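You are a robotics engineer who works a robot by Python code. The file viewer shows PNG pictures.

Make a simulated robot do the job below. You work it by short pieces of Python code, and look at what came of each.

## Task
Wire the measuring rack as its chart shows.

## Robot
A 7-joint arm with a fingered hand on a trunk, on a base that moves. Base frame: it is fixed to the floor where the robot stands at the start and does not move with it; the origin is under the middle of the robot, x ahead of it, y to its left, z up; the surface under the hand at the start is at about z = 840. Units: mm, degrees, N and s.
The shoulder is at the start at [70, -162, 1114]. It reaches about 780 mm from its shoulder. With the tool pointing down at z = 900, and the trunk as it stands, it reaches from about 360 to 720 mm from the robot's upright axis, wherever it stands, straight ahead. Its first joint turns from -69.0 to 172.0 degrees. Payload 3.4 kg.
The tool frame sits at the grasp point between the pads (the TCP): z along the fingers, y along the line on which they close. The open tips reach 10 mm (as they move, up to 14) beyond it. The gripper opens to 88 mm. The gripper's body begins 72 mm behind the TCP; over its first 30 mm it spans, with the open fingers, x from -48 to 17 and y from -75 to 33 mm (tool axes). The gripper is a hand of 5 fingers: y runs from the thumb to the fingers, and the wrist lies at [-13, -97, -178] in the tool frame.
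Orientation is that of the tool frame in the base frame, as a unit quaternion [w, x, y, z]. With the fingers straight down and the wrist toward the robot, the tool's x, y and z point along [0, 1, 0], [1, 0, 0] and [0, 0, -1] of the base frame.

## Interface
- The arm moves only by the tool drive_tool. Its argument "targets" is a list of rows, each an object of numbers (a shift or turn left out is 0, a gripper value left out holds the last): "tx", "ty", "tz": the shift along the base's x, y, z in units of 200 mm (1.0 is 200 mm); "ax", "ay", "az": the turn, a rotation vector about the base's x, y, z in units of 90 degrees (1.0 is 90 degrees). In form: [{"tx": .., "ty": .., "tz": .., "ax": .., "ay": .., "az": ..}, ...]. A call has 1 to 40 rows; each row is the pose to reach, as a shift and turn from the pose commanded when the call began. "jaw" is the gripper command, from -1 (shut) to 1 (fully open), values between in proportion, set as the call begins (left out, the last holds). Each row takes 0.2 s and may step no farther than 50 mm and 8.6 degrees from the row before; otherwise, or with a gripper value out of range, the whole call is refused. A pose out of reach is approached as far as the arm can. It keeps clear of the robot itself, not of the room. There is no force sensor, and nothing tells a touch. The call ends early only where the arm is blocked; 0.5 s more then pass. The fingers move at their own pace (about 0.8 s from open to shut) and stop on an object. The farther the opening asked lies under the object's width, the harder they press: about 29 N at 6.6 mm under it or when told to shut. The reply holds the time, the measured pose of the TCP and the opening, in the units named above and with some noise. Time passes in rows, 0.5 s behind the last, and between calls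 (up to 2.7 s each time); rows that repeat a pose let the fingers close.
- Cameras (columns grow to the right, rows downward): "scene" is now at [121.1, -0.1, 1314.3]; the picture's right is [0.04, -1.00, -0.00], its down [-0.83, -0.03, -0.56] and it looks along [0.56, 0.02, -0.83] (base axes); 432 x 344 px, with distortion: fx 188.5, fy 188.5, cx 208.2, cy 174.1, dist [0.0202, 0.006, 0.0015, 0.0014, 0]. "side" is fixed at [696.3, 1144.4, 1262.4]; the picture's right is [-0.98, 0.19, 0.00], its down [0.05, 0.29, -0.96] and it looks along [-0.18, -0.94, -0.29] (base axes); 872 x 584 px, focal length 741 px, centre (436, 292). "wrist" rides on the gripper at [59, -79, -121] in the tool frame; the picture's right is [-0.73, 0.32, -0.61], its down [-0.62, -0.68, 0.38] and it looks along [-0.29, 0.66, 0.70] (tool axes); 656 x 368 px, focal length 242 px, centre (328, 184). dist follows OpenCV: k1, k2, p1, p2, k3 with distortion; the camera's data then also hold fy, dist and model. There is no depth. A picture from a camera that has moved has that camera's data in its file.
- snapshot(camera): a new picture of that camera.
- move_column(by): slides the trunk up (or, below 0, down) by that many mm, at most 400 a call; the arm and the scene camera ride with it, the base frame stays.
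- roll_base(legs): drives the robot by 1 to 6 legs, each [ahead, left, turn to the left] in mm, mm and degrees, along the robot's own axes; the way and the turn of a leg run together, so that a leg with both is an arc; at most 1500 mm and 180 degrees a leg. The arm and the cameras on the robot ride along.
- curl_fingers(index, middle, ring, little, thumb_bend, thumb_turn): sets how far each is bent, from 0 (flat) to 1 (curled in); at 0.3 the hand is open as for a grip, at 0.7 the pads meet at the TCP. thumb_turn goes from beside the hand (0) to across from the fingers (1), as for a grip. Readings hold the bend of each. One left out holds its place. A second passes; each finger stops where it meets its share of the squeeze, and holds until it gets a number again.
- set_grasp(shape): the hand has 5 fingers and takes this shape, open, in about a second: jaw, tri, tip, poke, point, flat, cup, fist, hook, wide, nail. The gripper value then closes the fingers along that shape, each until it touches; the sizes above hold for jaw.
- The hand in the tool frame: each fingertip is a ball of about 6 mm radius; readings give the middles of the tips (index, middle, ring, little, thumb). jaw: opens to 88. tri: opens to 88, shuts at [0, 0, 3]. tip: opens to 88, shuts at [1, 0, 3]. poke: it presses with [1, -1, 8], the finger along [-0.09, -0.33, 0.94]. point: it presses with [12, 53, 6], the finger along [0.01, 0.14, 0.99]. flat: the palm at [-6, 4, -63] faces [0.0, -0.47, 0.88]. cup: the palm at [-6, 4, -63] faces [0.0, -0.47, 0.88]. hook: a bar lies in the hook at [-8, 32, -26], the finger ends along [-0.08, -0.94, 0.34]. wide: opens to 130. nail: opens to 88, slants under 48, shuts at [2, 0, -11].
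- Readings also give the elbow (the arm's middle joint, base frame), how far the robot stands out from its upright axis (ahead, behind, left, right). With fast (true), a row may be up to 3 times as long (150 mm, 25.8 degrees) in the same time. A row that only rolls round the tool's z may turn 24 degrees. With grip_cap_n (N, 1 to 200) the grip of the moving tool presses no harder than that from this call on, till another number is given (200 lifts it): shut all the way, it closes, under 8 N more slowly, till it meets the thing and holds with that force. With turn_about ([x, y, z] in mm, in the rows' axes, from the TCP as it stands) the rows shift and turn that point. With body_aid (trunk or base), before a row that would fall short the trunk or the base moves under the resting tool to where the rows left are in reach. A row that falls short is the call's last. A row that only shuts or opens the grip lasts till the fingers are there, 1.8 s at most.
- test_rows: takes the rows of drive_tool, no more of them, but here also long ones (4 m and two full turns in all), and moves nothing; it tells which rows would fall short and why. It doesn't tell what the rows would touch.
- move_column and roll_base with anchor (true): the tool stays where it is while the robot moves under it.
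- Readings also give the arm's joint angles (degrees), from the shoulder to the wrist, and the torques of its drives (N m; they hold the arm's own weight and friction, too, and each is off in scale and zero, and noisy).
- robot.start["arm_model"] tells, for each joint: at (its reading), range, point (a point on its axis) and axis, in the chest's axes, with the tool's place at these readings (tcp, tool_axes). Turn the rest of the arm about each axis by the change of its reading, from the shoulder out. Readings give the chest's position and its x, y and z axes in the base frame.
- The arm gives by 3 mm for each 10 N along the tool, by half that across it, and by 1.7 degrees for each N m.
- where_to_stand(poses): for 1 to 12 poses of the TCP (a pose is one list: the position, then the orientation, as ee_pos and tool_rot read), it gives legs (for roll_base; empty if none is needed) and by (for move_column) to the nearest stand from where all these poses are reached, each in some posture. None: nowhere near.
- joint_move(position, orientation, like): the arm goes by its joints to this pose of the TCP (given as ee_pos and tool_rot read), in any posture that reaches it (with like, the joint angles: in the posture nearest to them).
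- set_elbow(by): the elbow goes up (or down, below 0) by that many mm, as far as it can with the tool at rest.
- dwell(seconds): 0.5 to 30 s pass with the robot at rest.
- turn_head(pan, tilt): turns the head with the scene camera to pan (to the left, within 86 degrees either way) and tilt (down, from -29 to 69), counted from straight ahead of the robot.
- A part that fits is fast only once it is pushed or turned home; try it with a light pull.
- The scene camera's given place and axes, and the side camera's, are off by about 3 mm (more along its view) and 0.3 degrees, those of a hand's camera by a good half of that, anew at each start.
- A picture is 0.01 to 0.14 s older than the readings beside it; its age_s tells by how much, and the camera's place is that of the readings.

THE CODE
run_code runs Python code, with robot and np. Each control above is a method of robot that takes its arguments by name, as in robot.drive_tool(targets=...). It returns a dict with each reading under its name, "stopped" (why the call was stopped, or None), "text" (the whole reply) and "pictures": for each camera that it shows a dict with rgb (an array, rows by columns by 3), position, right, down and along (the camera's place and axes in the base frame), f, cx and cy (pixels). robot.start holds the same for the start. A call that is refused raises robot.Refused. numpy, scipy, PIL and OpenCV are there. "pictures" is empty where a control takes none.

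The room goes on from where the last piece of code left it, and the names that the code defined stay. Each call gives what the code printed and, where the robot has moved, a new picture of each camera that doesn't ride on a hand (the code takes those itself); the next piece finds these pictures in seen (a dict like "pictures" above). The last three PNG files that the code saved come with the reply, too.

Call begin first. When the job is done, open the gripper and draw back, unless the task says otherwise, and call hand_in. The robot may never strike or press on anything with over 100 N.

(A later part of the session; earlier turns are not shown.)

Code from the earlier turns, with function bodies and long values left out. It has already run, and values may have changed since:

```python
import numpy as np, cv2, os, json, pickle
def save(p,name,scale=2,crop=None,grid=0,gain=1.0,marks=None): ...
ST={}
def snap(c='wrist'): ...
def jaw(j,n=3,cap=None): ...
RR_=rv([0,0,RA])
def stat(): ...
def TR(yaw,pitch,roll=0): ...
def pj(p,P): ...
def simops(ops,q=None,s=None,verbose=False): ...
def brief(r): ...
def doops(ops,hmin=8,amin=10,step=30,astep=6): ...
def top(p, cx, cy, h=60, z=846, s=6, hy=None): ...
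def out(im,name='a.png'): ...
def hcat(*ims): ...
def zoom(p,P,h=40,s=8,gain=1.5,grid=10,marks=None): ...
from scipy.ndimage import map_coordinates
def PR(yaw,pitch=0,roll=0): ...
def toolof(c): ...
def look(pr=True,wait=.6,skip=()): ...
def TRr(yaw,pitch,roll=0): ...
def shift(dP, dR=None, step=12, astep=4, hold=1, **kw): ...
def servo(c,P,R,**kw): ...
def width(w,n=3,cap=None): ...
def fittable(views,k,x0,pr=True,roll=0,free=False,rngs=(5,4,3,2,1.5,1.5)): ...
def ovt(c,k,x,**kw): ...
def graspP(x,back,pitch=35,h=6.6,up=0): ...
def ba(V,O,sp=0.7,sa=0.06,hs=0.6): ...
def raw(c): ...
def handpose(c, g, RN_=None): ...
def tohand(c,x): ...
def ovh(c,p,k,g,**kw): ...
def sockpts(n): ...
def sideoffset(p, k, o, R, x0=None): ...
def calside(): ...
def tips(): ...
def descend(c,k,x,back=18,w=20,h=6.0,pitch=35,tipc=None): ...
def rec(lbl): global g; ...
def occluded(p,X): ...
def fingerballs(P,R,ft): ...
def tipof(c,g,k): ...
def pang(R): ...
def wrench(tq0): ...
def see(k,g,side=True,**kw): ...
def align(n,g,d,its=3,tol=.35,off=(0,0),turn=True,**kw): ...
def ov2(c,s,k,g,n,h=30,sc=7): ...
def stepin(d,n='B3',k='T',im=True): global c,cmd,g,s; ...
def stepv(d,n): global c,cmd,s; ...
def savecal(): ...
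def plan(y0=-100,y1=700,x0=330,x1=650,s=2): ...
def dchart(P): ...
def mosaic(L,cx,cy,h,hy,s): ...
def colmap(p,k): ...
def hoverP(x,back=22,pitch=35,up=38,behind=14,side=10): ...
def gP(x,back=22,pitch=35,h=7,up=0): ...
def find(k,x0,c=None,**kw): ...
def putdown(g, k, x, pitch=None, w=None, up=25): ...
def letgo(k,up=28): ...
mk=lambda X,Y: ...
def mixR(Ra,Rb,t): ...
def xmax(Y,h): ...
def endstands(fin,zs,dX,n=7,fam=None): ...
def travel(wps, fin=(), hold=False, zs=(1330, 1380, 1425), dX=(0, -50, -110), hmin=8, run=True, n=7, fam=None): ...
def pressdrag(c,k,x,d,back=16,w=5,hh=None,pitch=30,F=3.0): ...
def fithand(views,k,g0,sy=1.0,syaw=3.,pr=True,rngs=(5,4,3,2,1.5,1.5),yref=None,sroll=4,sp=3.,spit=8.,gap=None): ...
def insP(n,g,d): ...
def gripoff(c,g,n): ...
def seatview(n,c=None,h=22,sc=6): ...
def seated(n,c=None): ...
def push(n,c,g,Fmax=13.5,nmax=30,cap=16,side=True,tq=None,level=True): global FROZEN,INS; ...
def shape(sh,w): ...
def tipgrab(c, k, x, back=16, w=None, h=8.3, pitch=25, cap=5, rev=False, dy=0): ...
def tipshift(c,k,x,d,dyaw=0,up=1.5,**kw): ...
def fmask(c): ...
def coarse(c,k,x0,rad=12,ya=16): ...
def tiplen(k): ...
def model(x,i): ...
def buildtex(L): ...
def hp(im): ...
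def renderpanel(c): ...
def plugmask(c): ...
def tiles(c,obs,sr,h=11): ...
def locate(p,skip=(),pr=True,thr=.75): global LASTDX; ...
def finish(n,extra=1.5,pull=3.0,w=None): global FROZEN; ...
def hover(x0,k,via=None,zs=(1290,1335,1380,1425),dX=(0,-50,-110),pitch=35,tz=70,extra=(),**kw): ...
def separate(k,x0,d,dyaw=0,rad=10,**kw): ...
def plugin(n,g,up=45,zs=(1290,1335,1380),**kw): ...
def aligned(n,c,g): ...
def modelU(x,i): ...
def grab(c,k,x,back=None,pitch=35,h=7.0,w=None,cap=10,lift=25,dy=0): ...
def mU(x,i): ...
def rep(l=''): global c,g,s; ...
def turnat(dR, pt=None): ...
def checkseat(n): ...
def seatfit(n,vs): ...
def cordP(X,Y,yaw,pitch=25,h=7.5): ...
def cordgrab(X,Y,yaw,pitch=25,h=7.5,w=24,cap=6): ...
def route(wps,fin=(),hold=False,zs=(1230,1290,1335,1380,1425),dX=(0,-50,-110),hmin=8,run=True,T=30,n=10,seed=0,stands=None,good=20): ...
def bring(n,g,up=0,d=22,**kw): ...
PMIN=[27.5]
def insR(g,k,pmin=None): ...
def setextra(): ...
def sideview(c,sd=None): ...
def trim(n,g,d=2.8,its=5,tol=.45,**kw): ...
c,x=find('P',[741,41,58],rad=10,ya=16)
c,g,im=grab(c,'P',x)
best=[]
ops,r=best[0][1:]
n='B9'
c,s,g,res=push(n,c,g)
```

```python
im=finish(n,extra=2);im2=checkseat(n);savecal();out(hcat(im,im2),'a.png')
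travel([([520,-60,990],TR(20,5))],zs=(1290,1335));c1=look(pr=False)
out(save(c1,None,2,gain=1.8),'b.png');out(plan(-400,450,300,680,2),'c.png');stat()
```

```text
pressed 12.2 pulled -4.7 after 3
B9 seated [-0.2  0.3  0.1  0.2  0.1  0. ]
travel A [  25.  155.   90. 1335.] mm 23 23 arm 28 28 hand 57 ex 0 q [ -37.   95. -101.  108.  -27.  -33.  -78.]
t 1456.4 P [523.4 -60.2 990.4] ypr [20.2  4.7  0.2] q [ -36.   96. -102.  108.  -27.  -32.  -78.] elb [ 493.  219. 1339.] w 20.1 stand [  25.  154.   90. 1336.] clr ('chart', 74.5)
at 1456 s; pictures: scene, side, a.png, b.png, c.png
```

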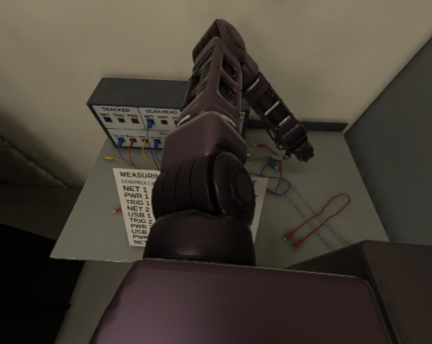

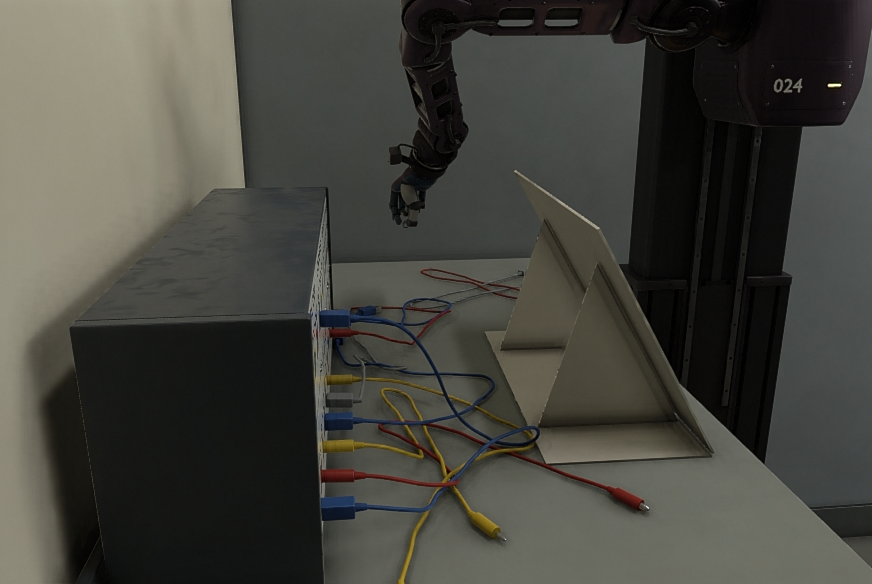

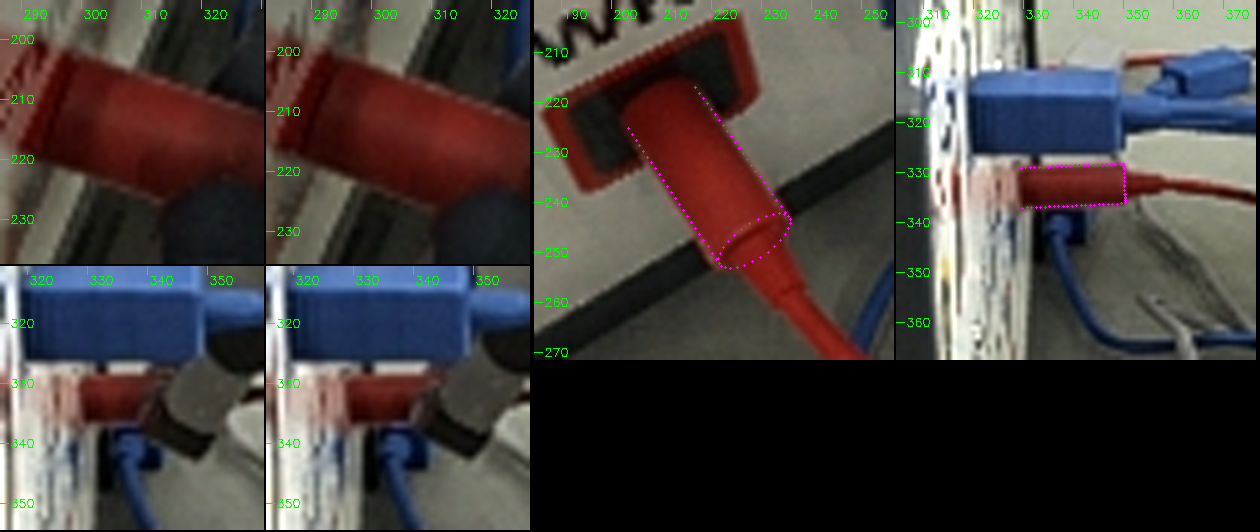

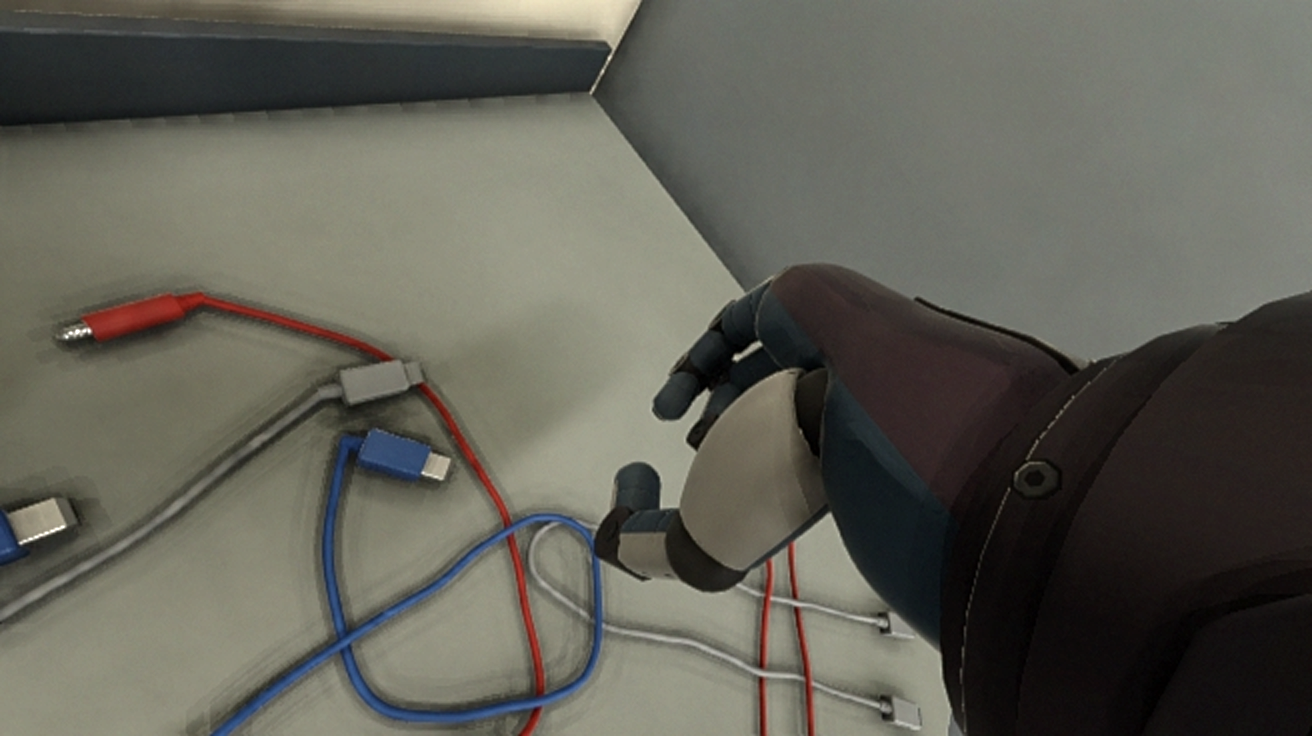

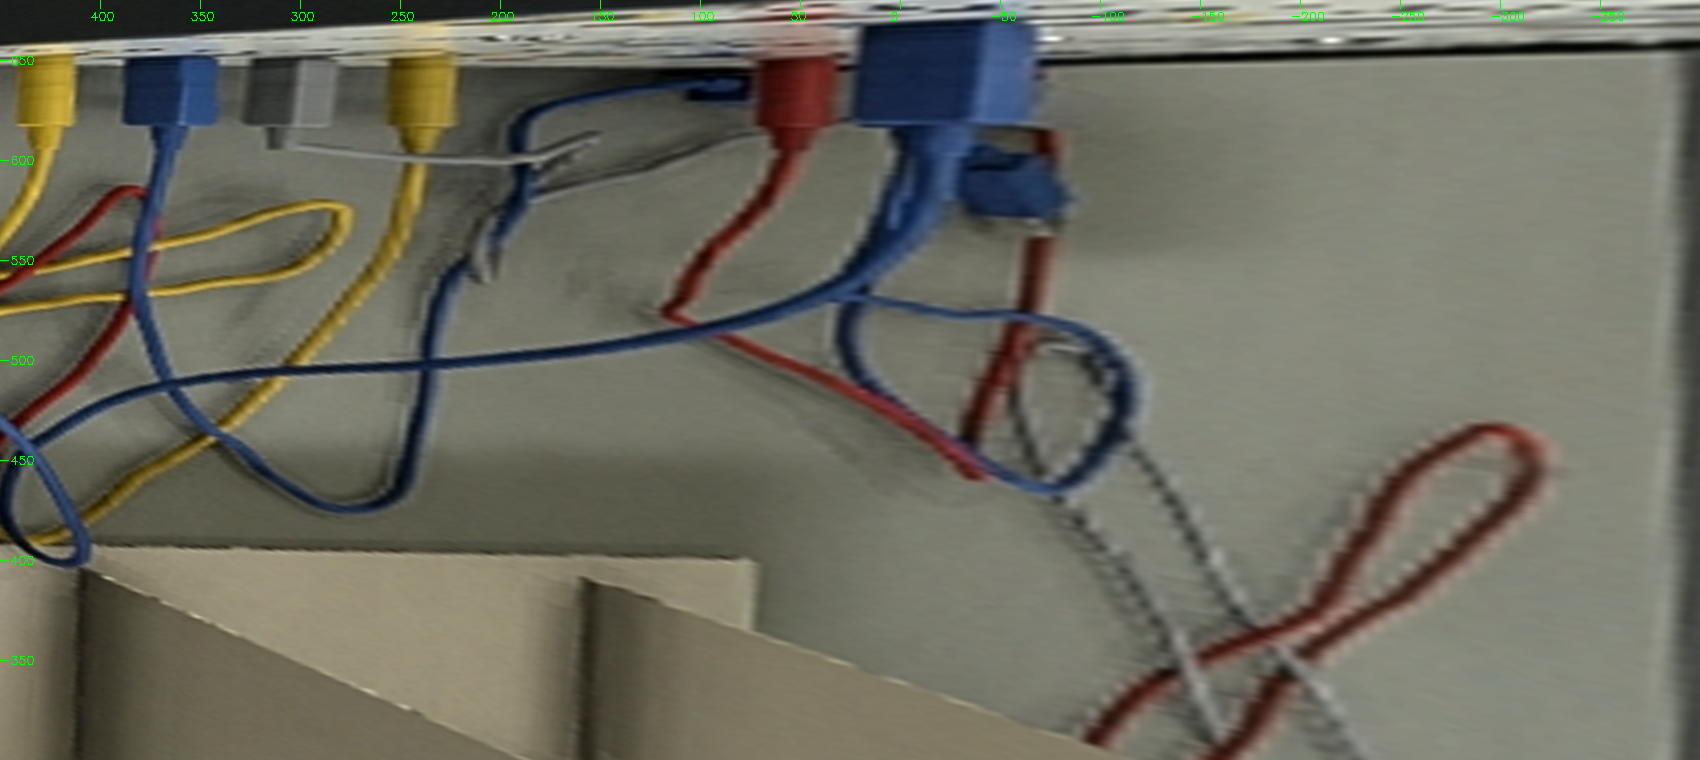

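```python
Pc,Rc=cordP(400,-235,-40,10)
Pc2,Rc2=cordP(400,-235,140,10)
for P,R in((Pc,Rc),(Pc2,Rc2),cordP(455,-305,40,10)):
    print(endstands([(P,R),(P+[0,0,480],R)],(1250,1340,1425),(0,-80,-160,-240),5))
travel([([380,-190,1000],TR(30,0))],zs=(1340,1425),dX=(-80,-160,-240));c1=look(pr=False);stat()
out(save(c1,None,2,gain=1.5),'a.png')
```

```text
[(np.float64(12.658901750821899), -55, -19, 1425), (np.float64(11.125568417488566), 25, -54, 1425), (np.float64(10.7089017508219), -135, -89, 1340), (np.float64(7.2555684174885675), 25, 16, 1250), (np.float64(7.192235084155231), 25, 16, 1425)]
[]
[(np.float64(10.452235084155232), -135, -125, 1425), (np.float64(7.9689017508218996), -215, -125, 1340), (np.float64(4.3522350841552315), -55, -125, 1425), (np.float64(2.8689017508218995), -135, -125, 1340), (np.float64(2.2155684174885697), -215, -125, 1250)]
travel A [ -55.   25.   90. 1425.] mm 30 30 arm 75 75 hand 91 ex 0 q [ -30.   82. -100.  107.  -10.  -43. -104.]
t 1464.8 P [ 380.  -191.6  999.2] ypr [30.1 -0.1  0. ] q [ -31.   82. -100.  108.  -10.  -44. -104.] elb [ 405.   51. 1365.] w 20.1 stand [ -56.   24.   89. 1423.] clr ('chart', 134.5)
at 1465 s; pictures: scene, side, a.png
```

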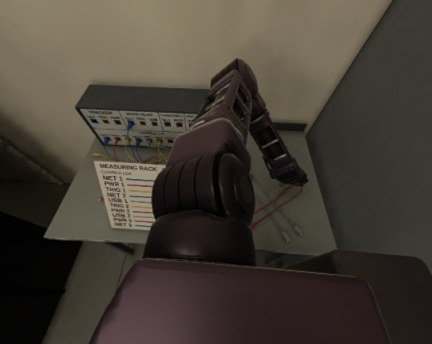

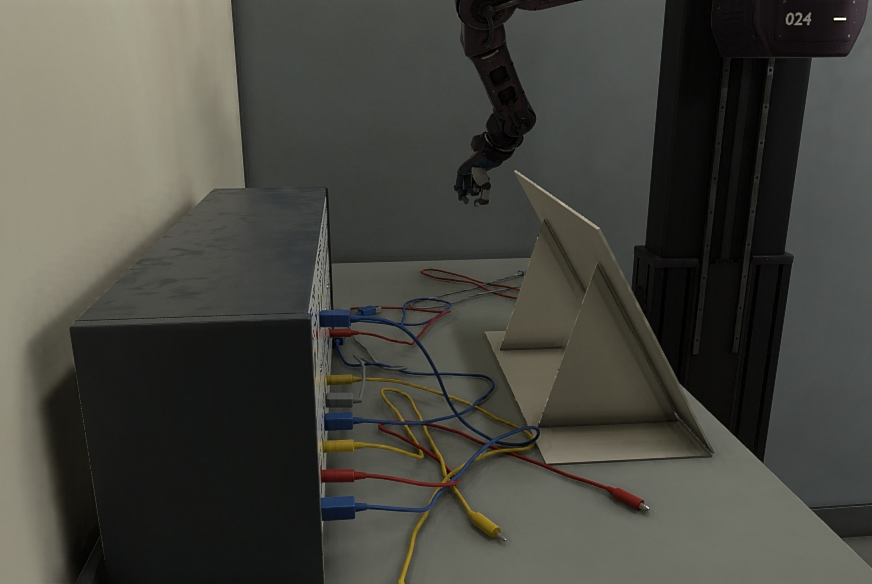

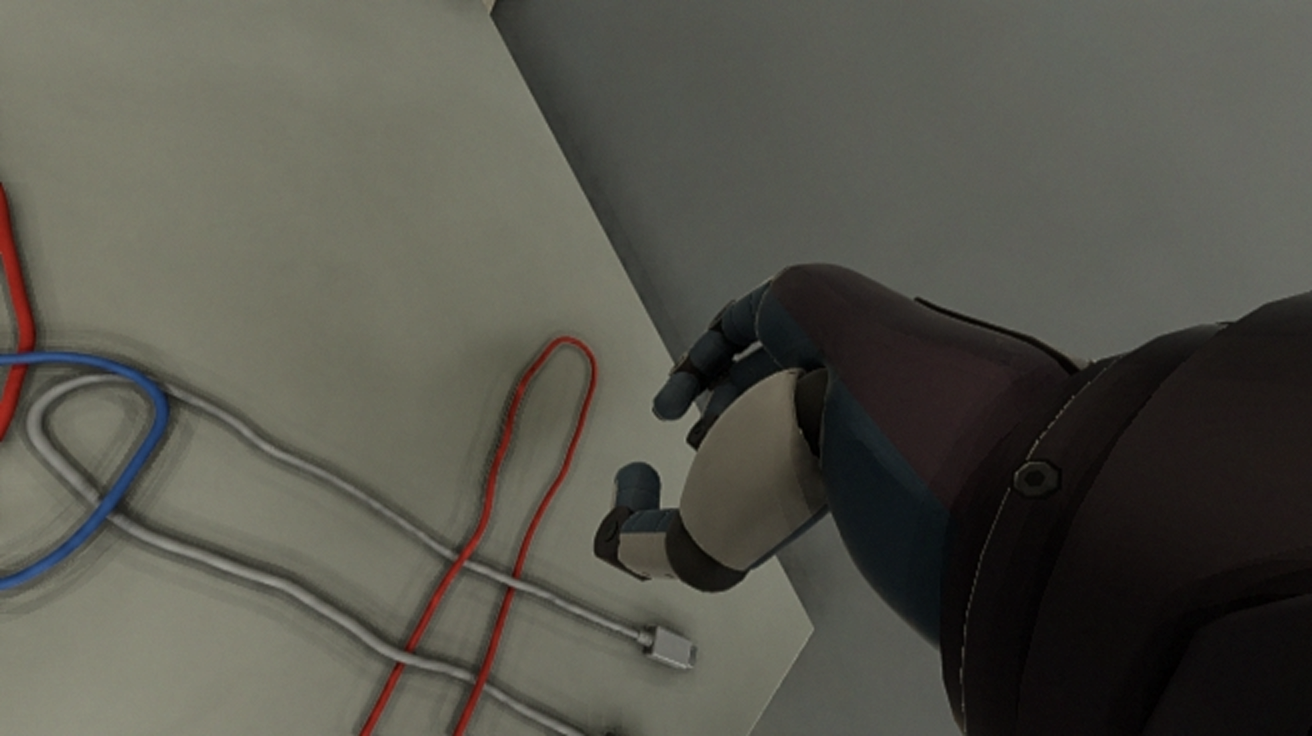

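```python
out(top(c1,400,-240,h=110,hy=130,s=4,z=841.5),'a.png')
for st in[(-55,24,1423),(-55,-60,1423),(-100,-100,1423),(-135,-125,1425),(-80,-130,1380)]:
    for yaw in(35,):
        P,R=cordP(452,-308,yaw,10)
        r=simops([('anchor',*st[:2]),('acol',st[2]),('go',(P+[0,0,38],R))]);r2=simops([('go',(P,R),(P+[-10,30,150],R),([450,-250,1150],TR(yaw,20)),([520,-250,1260],TR(yaw,35)))],q=r['q'],s=r['s']);print(brief(r),'\n   ',brief(r2))
```

```text
{'ok': True, 'mm': 24, 'arm': 132, 'hand': 66, 'leg': 235, 'q': array([-42.,  42., -94.,  33., -36., -24., -71.]), 'me': 24, 's': array([ -55.,   24.,   89., 1423.])} 
    {'ok': False, 'mm': 12, 'arm': 103, 'hand': 37, 'leg': 999, 'q': array([-43.,  33., -69.,  14., -63., -12., -68.]), 'me': 12, 's': array([ -55.,   24.,   89., 1423.])}
{'ok': True, 'mm': 26, 'arm': 141, 'hand': 66, 'leg': 172, 'q': array([-33.,  59., -95.,  63., -13., -33., -98.]), 'me': 33, 's': array([ -55.,  -60.,   89., 1423.])} 
    {'ok': True, 'mm': 1, 'arm': 137, 'hand': 28, 'leg': 999, 'q': array([ -50.,  101., -119.,  114.,  -42.,  -80.,  -49.]), 'me': 1, 's': array([ -55.,  -60.,   89., 1423.])}
{'ok': True, 'mm': 31, 'arm': 141, 'hand': 66, 'leg': 180, 'q': array([ -30.,   63.,  -91.,   61.,   -8.,  -25., -106.]), 'me': 36, 's': array([-100., -100.,   89., 1423.])} 
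    {'ok': True, 'mm': 16, 'arm': 138, 'hand': 28, 'leg': 999, 'q': array([ -41.,  111., -118.,  111.,  -44.,  -65.,  -50.]), 'me': 16, 's': array([-100., -100.,   89., 1423.])}
{'ok': True, 'mm': 20, 'arm': 141, 'hand': 66, 'leg': 194, 'q': array([ -30.,   64.,  -86.,   55.,   -0.,  -18., -117.]), 'me': 36, 's': array([-135., -125.,   89., 1425.])} 
    {'ok': True, 'mm': 23, 'arm': 137, 'hand': 28, 'leg': 999, 'q': array([ -38.,  115., -114.,  106.,  -46.,  -54.,  -49.]), 'me': 27, 's': array([-135., -125.,   89., 1425.])}
{'ok': True, 'mm': 19, 'arm': 141, 'hand': 66, 'leg': 146, 'q': array([ -23.,   74., -100.,   83.,   -6.,  -36., -106.]), 'me': 43, 's': array([ -80., -130.,   89., 1380.])} 
    {'ok': True, 'mm': 16, 'arm': 137, 'hand': 28, 'leg': 999, 'q': array([ -18.,  130., -128.,  119.,  -51.,  -51.,  -64.]), 'me': 17, 's': array([ -80., -130.,   89., 1380.])}
at 1465 s; pictures: a.png
```

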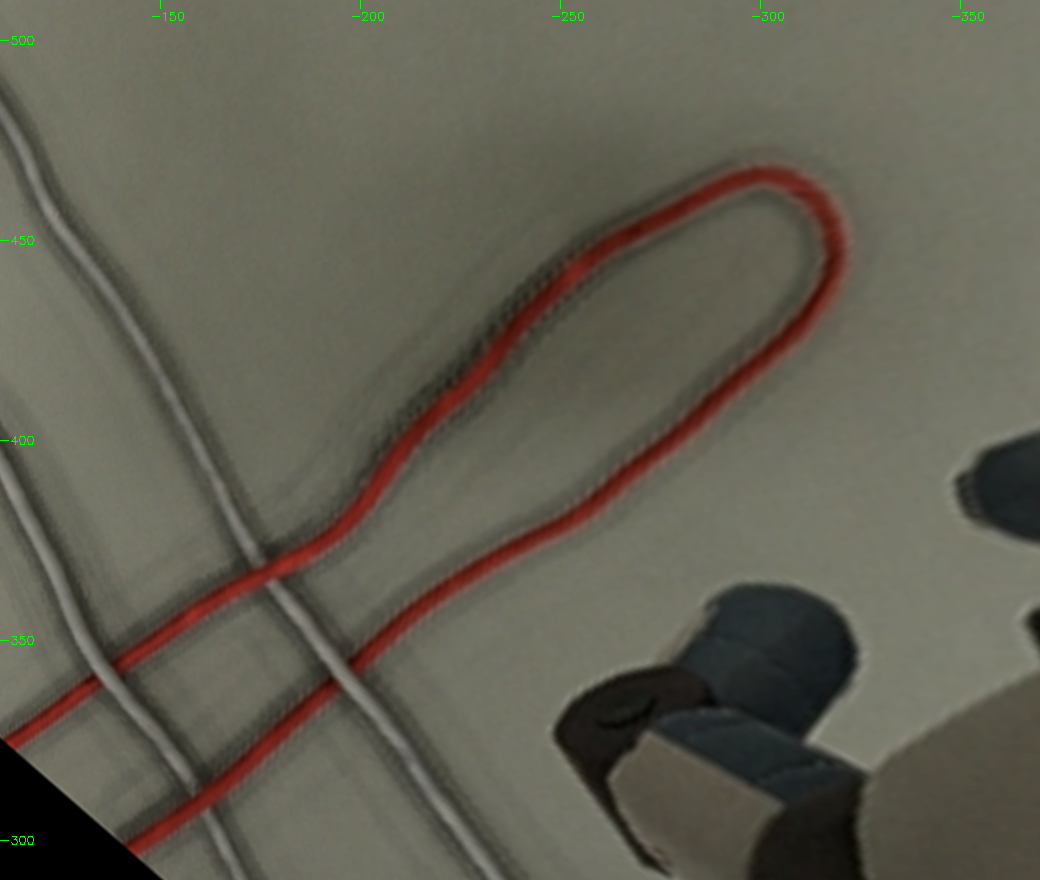

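```python
src='''
def cordgrab(X,Y,yaw,pitch=25,h=7.5,w=24,cap=6):
    P,R=cordP(X,Y,yaw,pitch,h);doops([('go',(P+[0,0,38],R))],hmin=5);shape('tip',w);c=look(pr=False);Rr=RR_.T@R
    servo(c,P+[0,0,14],Rr,step=7);c=look(pr=False,wait=.5);tq=np.array(ST['joint torques'])
    servo(c,P+[0,0,3],Rr,step=5);c=look(pr=False,wait=.5);f=wrench(tq)
    if f[2]>-3: servo(c,P,Rr)
    c0=look(pr=False,wait=.5);print('cord down',(P-c0['P']).round(1),'F',f.round(1),wrench(tq).round(1));jaw(-1,7,cap=cap);print(tips(),wrench(tq).round(1));return c0
'''
open('lib43.py','w').write(src);exec(src)
doops([('anchor',-135,-125)]);c0=cordgrab(459,-314,37,10,h=6.8,w=20,cap=8);shift([-4,6,40],step=6);c=look(pr=False);print(tips())
out(hcat(zoom(c0,[459,-314,842],60,6,gain=1.6),zoom(c,c['P'],60,6,gain=1.6)));stat()
```

```text
cord down [-0.1  1.7 -1.5] F [-0.8  0.8  1.6] [-0.1 -0.2 -3.3]
(0.0, [5.2, -0.2, 2.5], [0.3, -3.2, 2.5]) [ 4.4 -3.4 -9.9]
(0.0, [2.3, -0.6, 2.2], [-4.5, -0.9, 0.7])
t 1485.0 P [ 455.5 -310.1  889.7] ypr [37.4 10.1  0.2] q [ -33.   66.  -82.   57.   -3.  -20. -118.] elb [ 295. -143. 1292.] w 0.0 stand [-134. -130.   89. 1423.] clr ('right', 135.1)
at 1485 s; pictures: scene, side, a.png
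```

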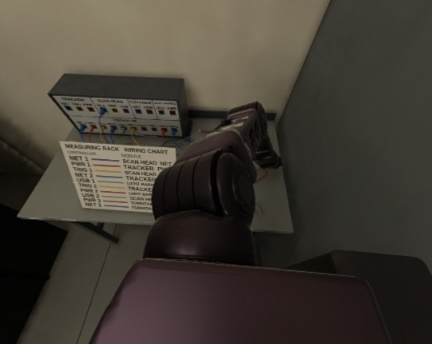

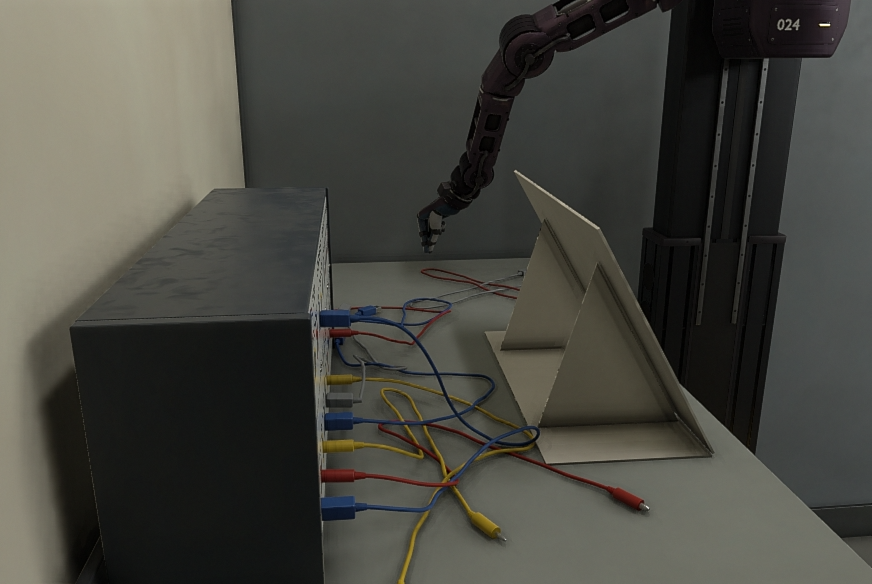

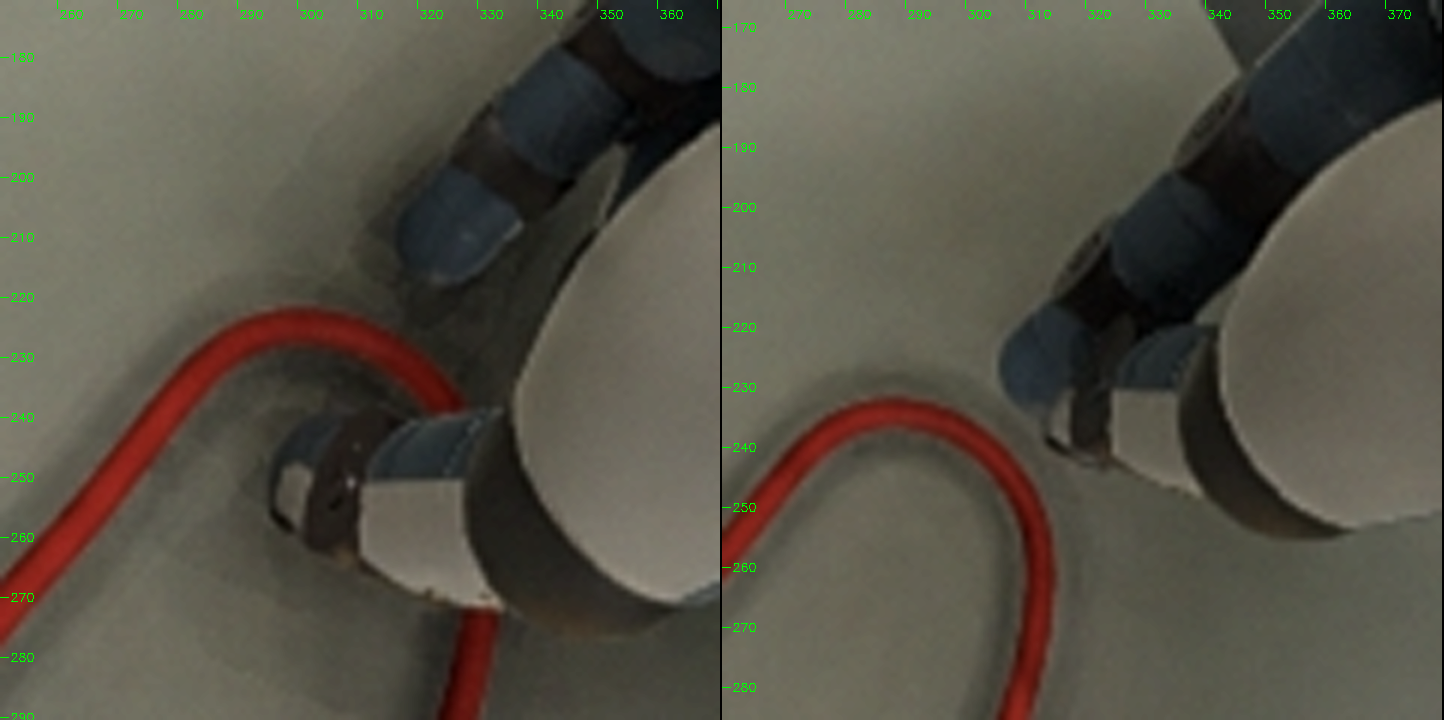

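```python
width(22,4);V=[]
for Pq,Rq in[([400,-250,885],TR(40,10)),([330,-200,890],TR(100,10))]:
    ops=[('go',(np.array(Pq)+[0,0,20],Rq),(Pq,Rq))];r=simops(ops);print(brief(r))
    if r['ok'] and r['hand']>4 and r['arm']>12: doops(ops,hmin=4);V.append(look(pr=False))
src='''
def cordh(V,k,pts,zs=np.arange(841,875,.5),ws=np.arange(-14,14.1,.4)):
    M=[colmap(v,k) for v in V];res=[]
    for X,Y,a in pts:
        nrm=PR(a)[:,1];t=PR(a)[:,0];G=np.array([X,Y,0.])+ws[:,None,None]*nrm+zs[None,:,None]*np.array([0,0,1.]);S=1
        for v,m in zip(V,M):
            q=0
            for d in(-2,0,2):
                uv=pj(v,G+t*d)[0];q=q+map_coordinates(cv2.GaussianBlur(m,(0,0),1.5),[uv[...,1],uv[...,0]],order=1)/3
            S=S*q
        w=np.maximum(S-.8*S.max(),0);res.append(np.r_[(G*w[...,None]).sum((0,1))/w.sum(),S.max()])
    return np.array(res)
'''
open('lib44.py','w').write(src);exec(src)
print(cordh(V+[c1],'P',[(358,-160,-60),(372,-185,-60),(378,-194,-50),(390,-205,-35),(403,-215,-40),(425,-235,-45),(330,-120,-55)]).round(1))
out(hcat(*[top(v,370,-190,h=60,hy=60,s=6,z=842) for v in V]))
```

```text
{'ok': True, 'mm': 35, 'arm': 154, 'hand': 64, 'leg': 999, 'q': array([ -25.,   71.,  -85.,   78.,    6.,  -37., -130.]), 'me': 41, 's': array([-134., -130.,   89., 1423.])}
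{'ok': True, 'mm': 10, 'arm': 136, 'hand': 69, 'leg': 999, 'q': array([ -27.,   66.,  -92.,   83.,  -39.,  -68., -145.]), 'me': 13, 's': array([-134., -129.,   89., 1423.])}
<string>:11: RuntimeWarning: invalid value encountered in divide
[[   nan    nan    nan    0. ]
 [ 372.3 -184.8  845.8    0.8]
 [ 378.6 -193.5  845.3    0.6]
 [ 391.1 -203.5  847.2    0. ]
 [ 402.9 -215.1  845.6    0.4]
 [   nan    nan    nan    0. ]
 [   nan    nan    nan    0. ]]
at 1494 s; pictures: scene, side, a.png
```

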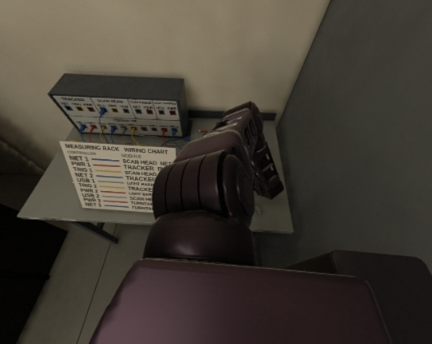

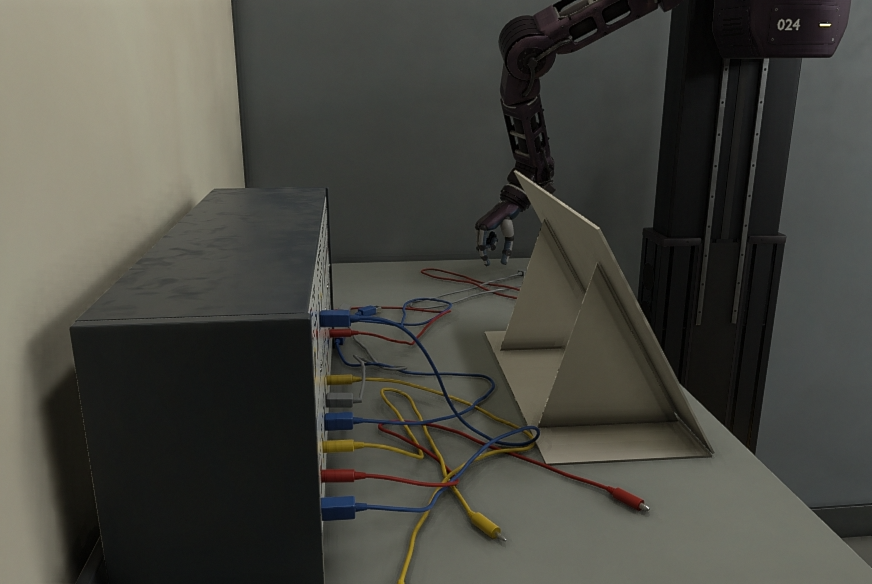

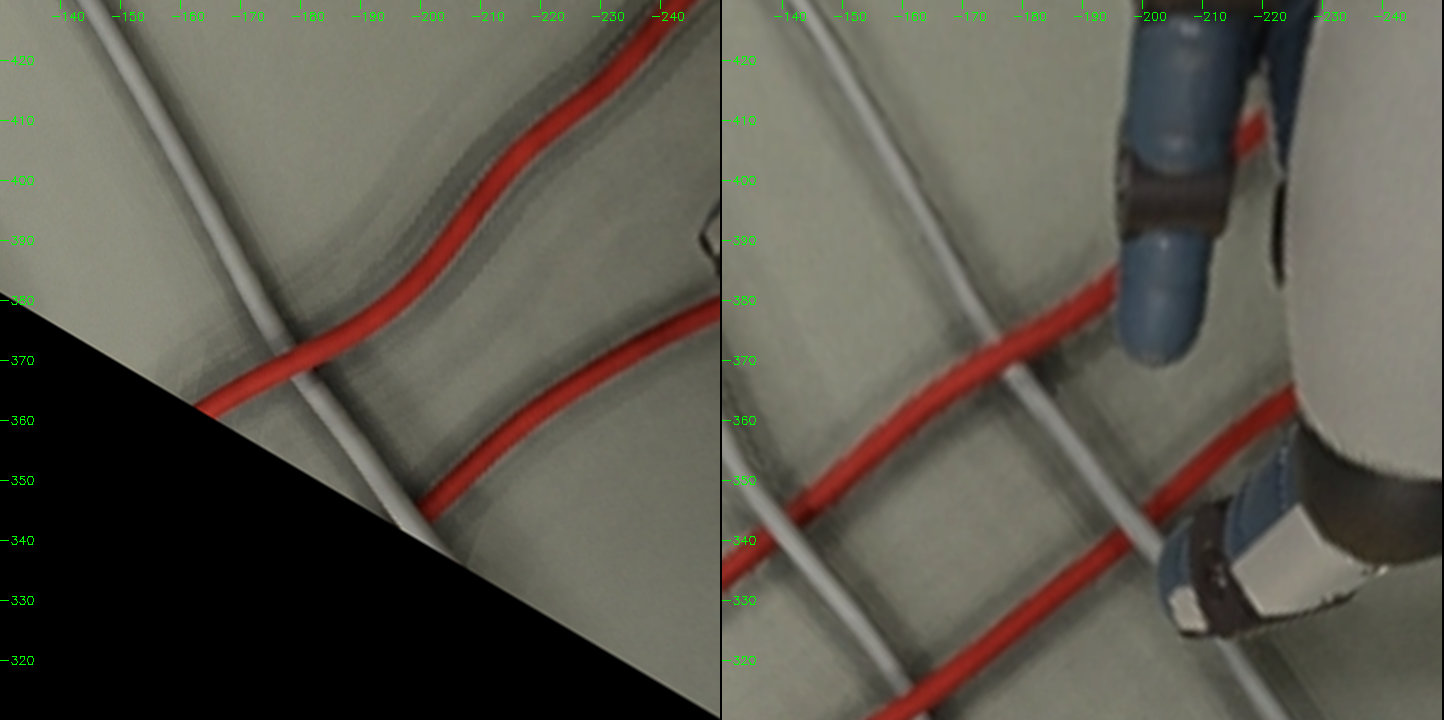

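```python
P,R=cordP(382,-196.5,125,10,7.6);print(brief(simops([('go',(P+[0,0,38],R),(P,R),(P+[0,0,80],TR(100,5)),([400,-200,1000],TR(60,10)),([430,-220,1120],TR(40,20)),([520,-250,1300],TR(35,35)))])))
c0=cordgrab(382,-196.5,125,10,h=7.8,w=19,cap=6);shift([0,0,35],step=6);c=look(pr=False);print(tips())
out(hcat(zoom(c0,[382,-196,845],60,6,gain=1.6),zoom(c,c['P'],60,6,gain=1.6)));stat()
```

```text
{'ok': True, 'mm': 14, 'arm': 107, 'hand': 28, 'leg': 999, 'q': array([ -19.,  125., -125.,  107.,  -54.,  -45.,  -53.]), 'me': 22, 's': array([-134., -130.,   89., 1423.])}
cord down [ 0.  -0.8 -0.5] F [ 0.3  0.2 -0.5] [ 0.3  0.4 -0.9]
(0.0, [-0.3, 4.9, 4.1], [0.1, -4.0, 3.4]) [ 0.3  0.6 -2.6]
(0.0, [1.5, 3.9, 4.1], [0.6, -4.6, 3.9])
t 1506.5 P [ 382.5 -196.4  885.2] ypr [125.3  10.1   0.1] q [ -28.   63.  -97.   60.  -62.  -65. -137.] elb [ 282. -143. 1274.] w 0.0 stand [-134. -130.   89. 1423.] clr ('right', 107.0)
at 1506 s; pictures: scene, side, a.png
```

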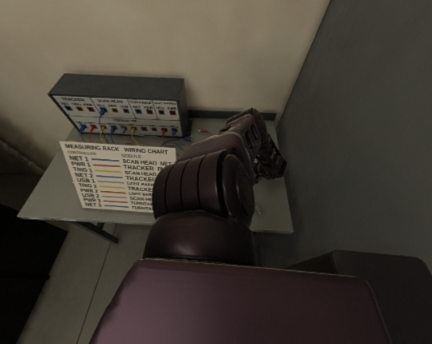

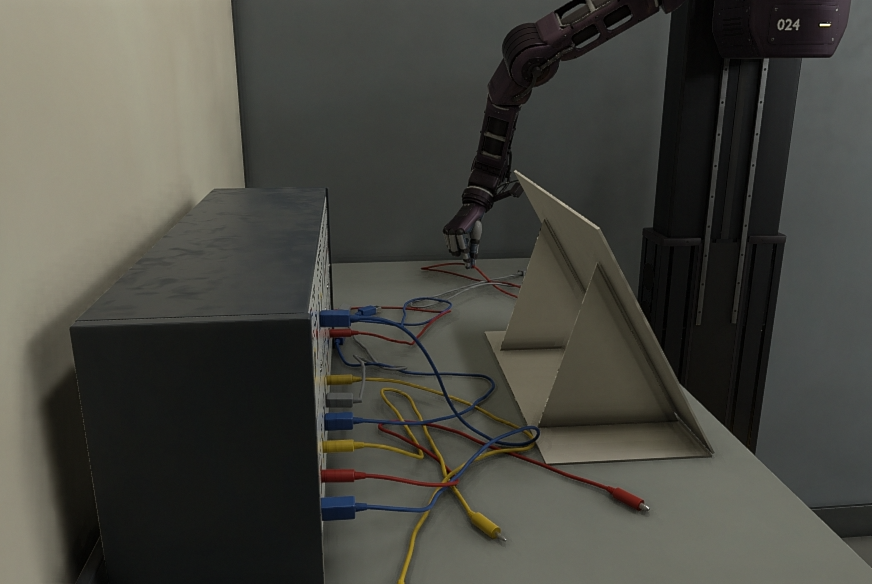

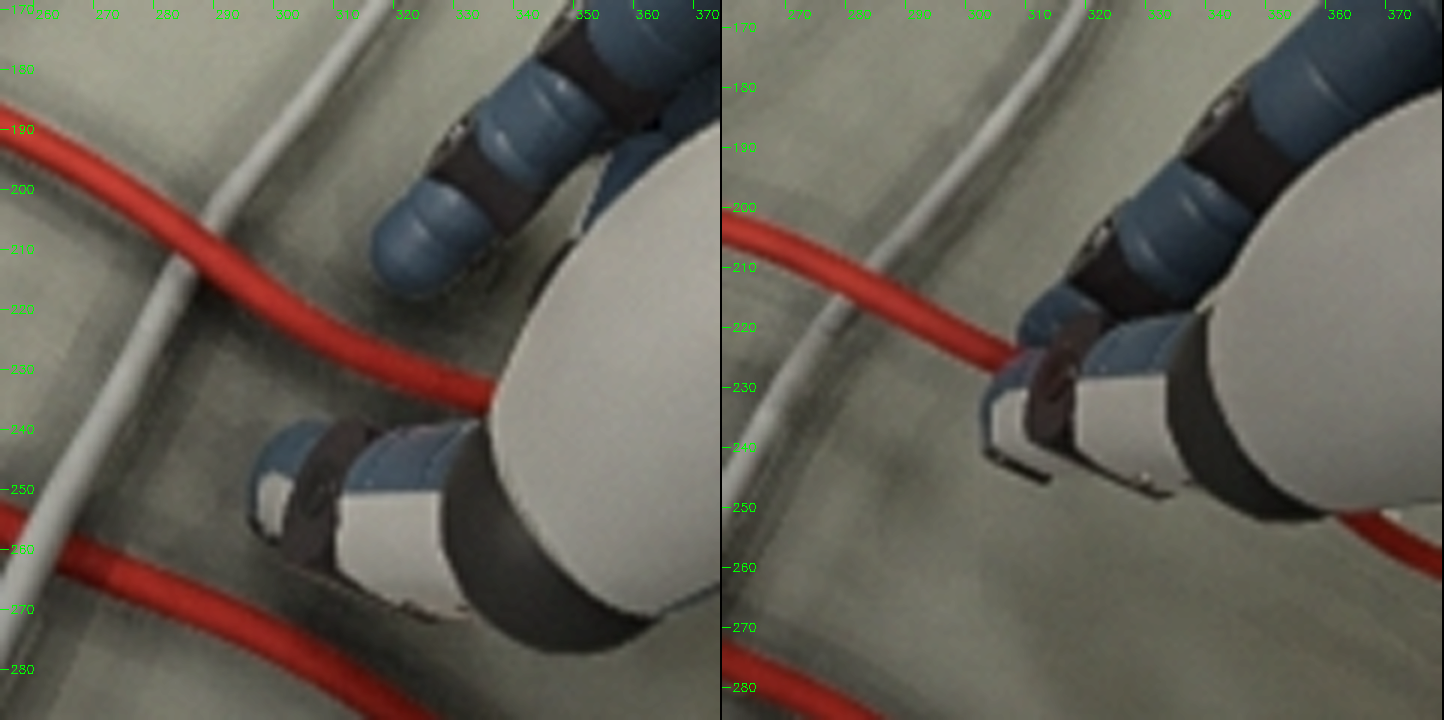

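```python
doops([('go',([385,-198,950],TR(105,5)),([400,-205,1030],TR(85,5)),([410,-210,1100],TR(70,10)))],step=14,astep=4);c=look(pr=False);print(tips())
out(save(c,None,2,gain=1.5),'a.png');out(save(snap('side'),None,4,(380,130,620,340),gain=1.5),'b.png');stat()
```

```text
(0.0, [1.5, 3.9, 4.1], [0.6, -4.6, 3.9])
t 1511.7 P [ 409.8 -209.9 1100.6] ypr [70.  10.1 -0.3] q [ -34.  104. -100.  117.  -35.  -62. -113.] elb [ 332.  -41. 1466.] w 0.0 stand [-134. -129.   89. 1422.] clr ('right', 178.2)
at 1512 s; pictures: scene, side, a.png, b.png
```

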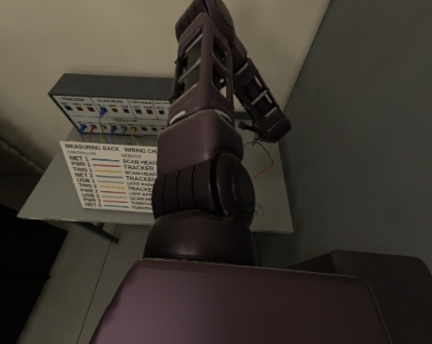

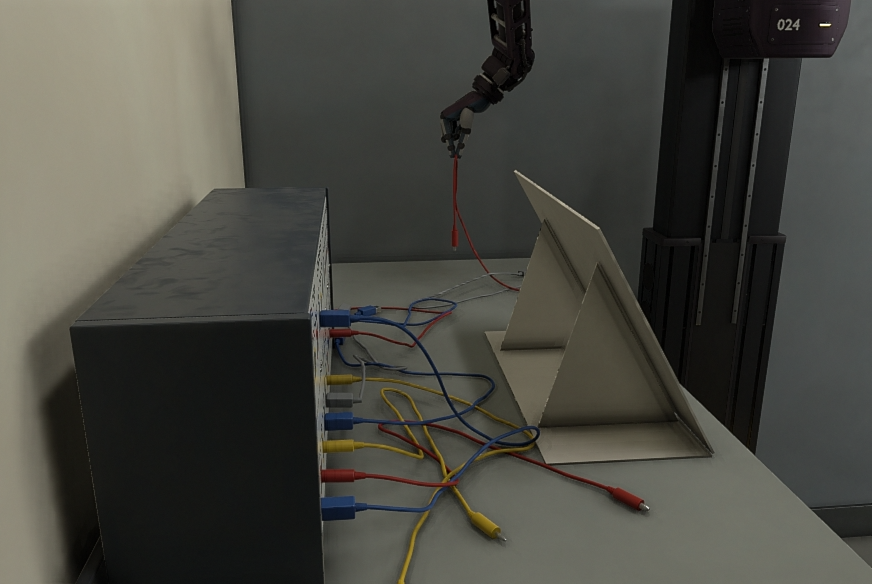

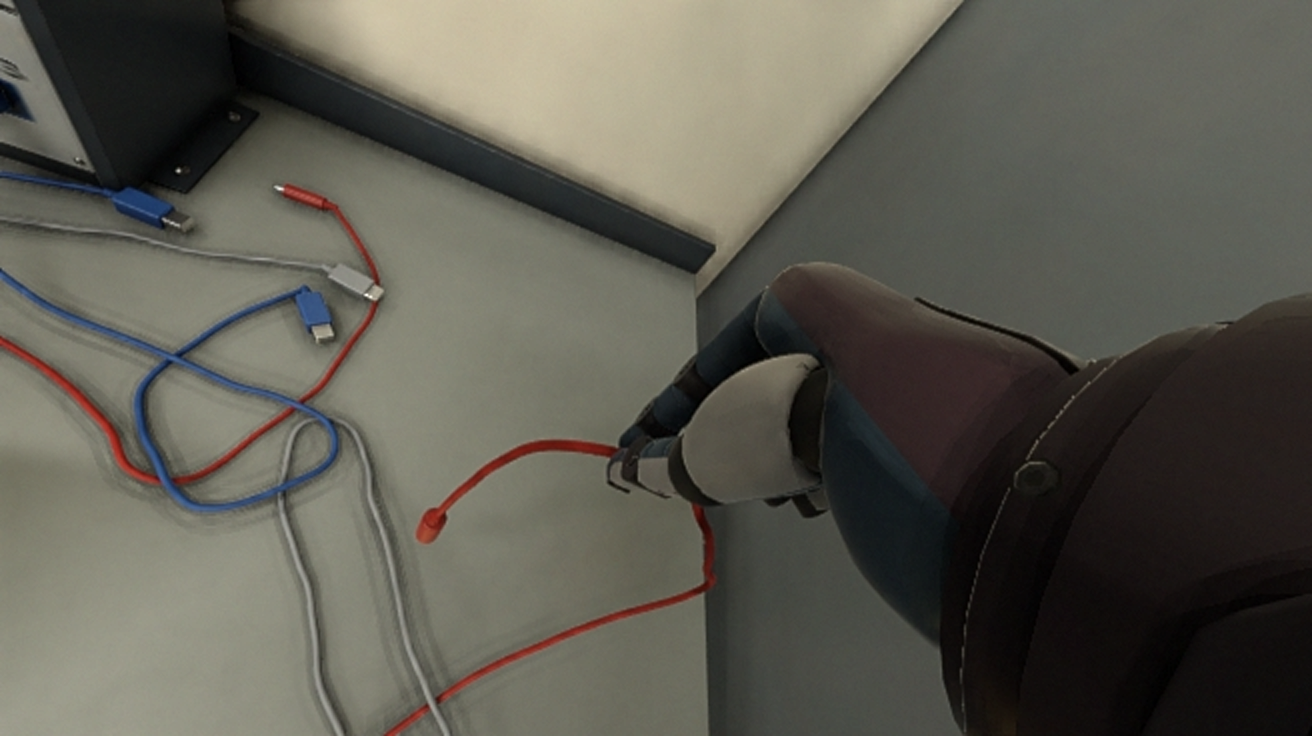

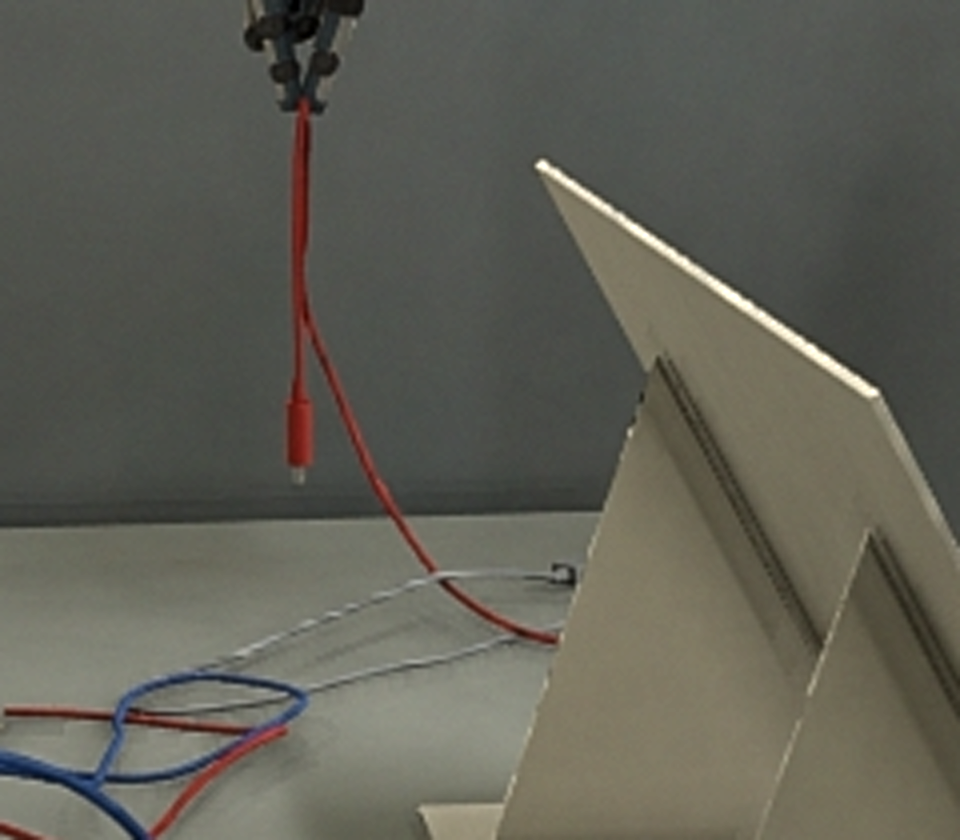

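```python
ops=[('go',([450,-230,1200],TR(55,20)),([500,-250,1290],TR(45,30)),([540,-250,1350],TR(40,40)))];r=simops(ops);print(brief(r))
doops(ops,step=14,astep=4);c=look(pr=False);print(tips())
out(save(c,None,2,gain=1.5),'a.png');out(save(snap('side'),None,3,(330,0,620,340),gain=1.5),'b.png');stat()
```

```text
{'ok': True, 'mm': 15, 'arm': 140, 'hand': 118, 'leg': 999, 'q': array([ -28.,  120., -132.,  100.,  -58.,  -61.,  -39.]), 'me': 15, 's': array([-134., -129.,   89., 1422.])}
(0.0, [1.5, 3.9, 4.1], [0.6, -4.6, 3.9])
t 1517.2 P [ 540.5 -251.7 1349.3] ypr [39.7 39.9  0.2] q [ -27.  121. -133.  101.  -58.  -61.  -39.] elb [ 301.  -17. 1555.] w 0.0 stand [-134. -129.   89. 1422.] clr ('right', 138.2)
at 1518 s; pictures: scene, side, a.png, b.png
```

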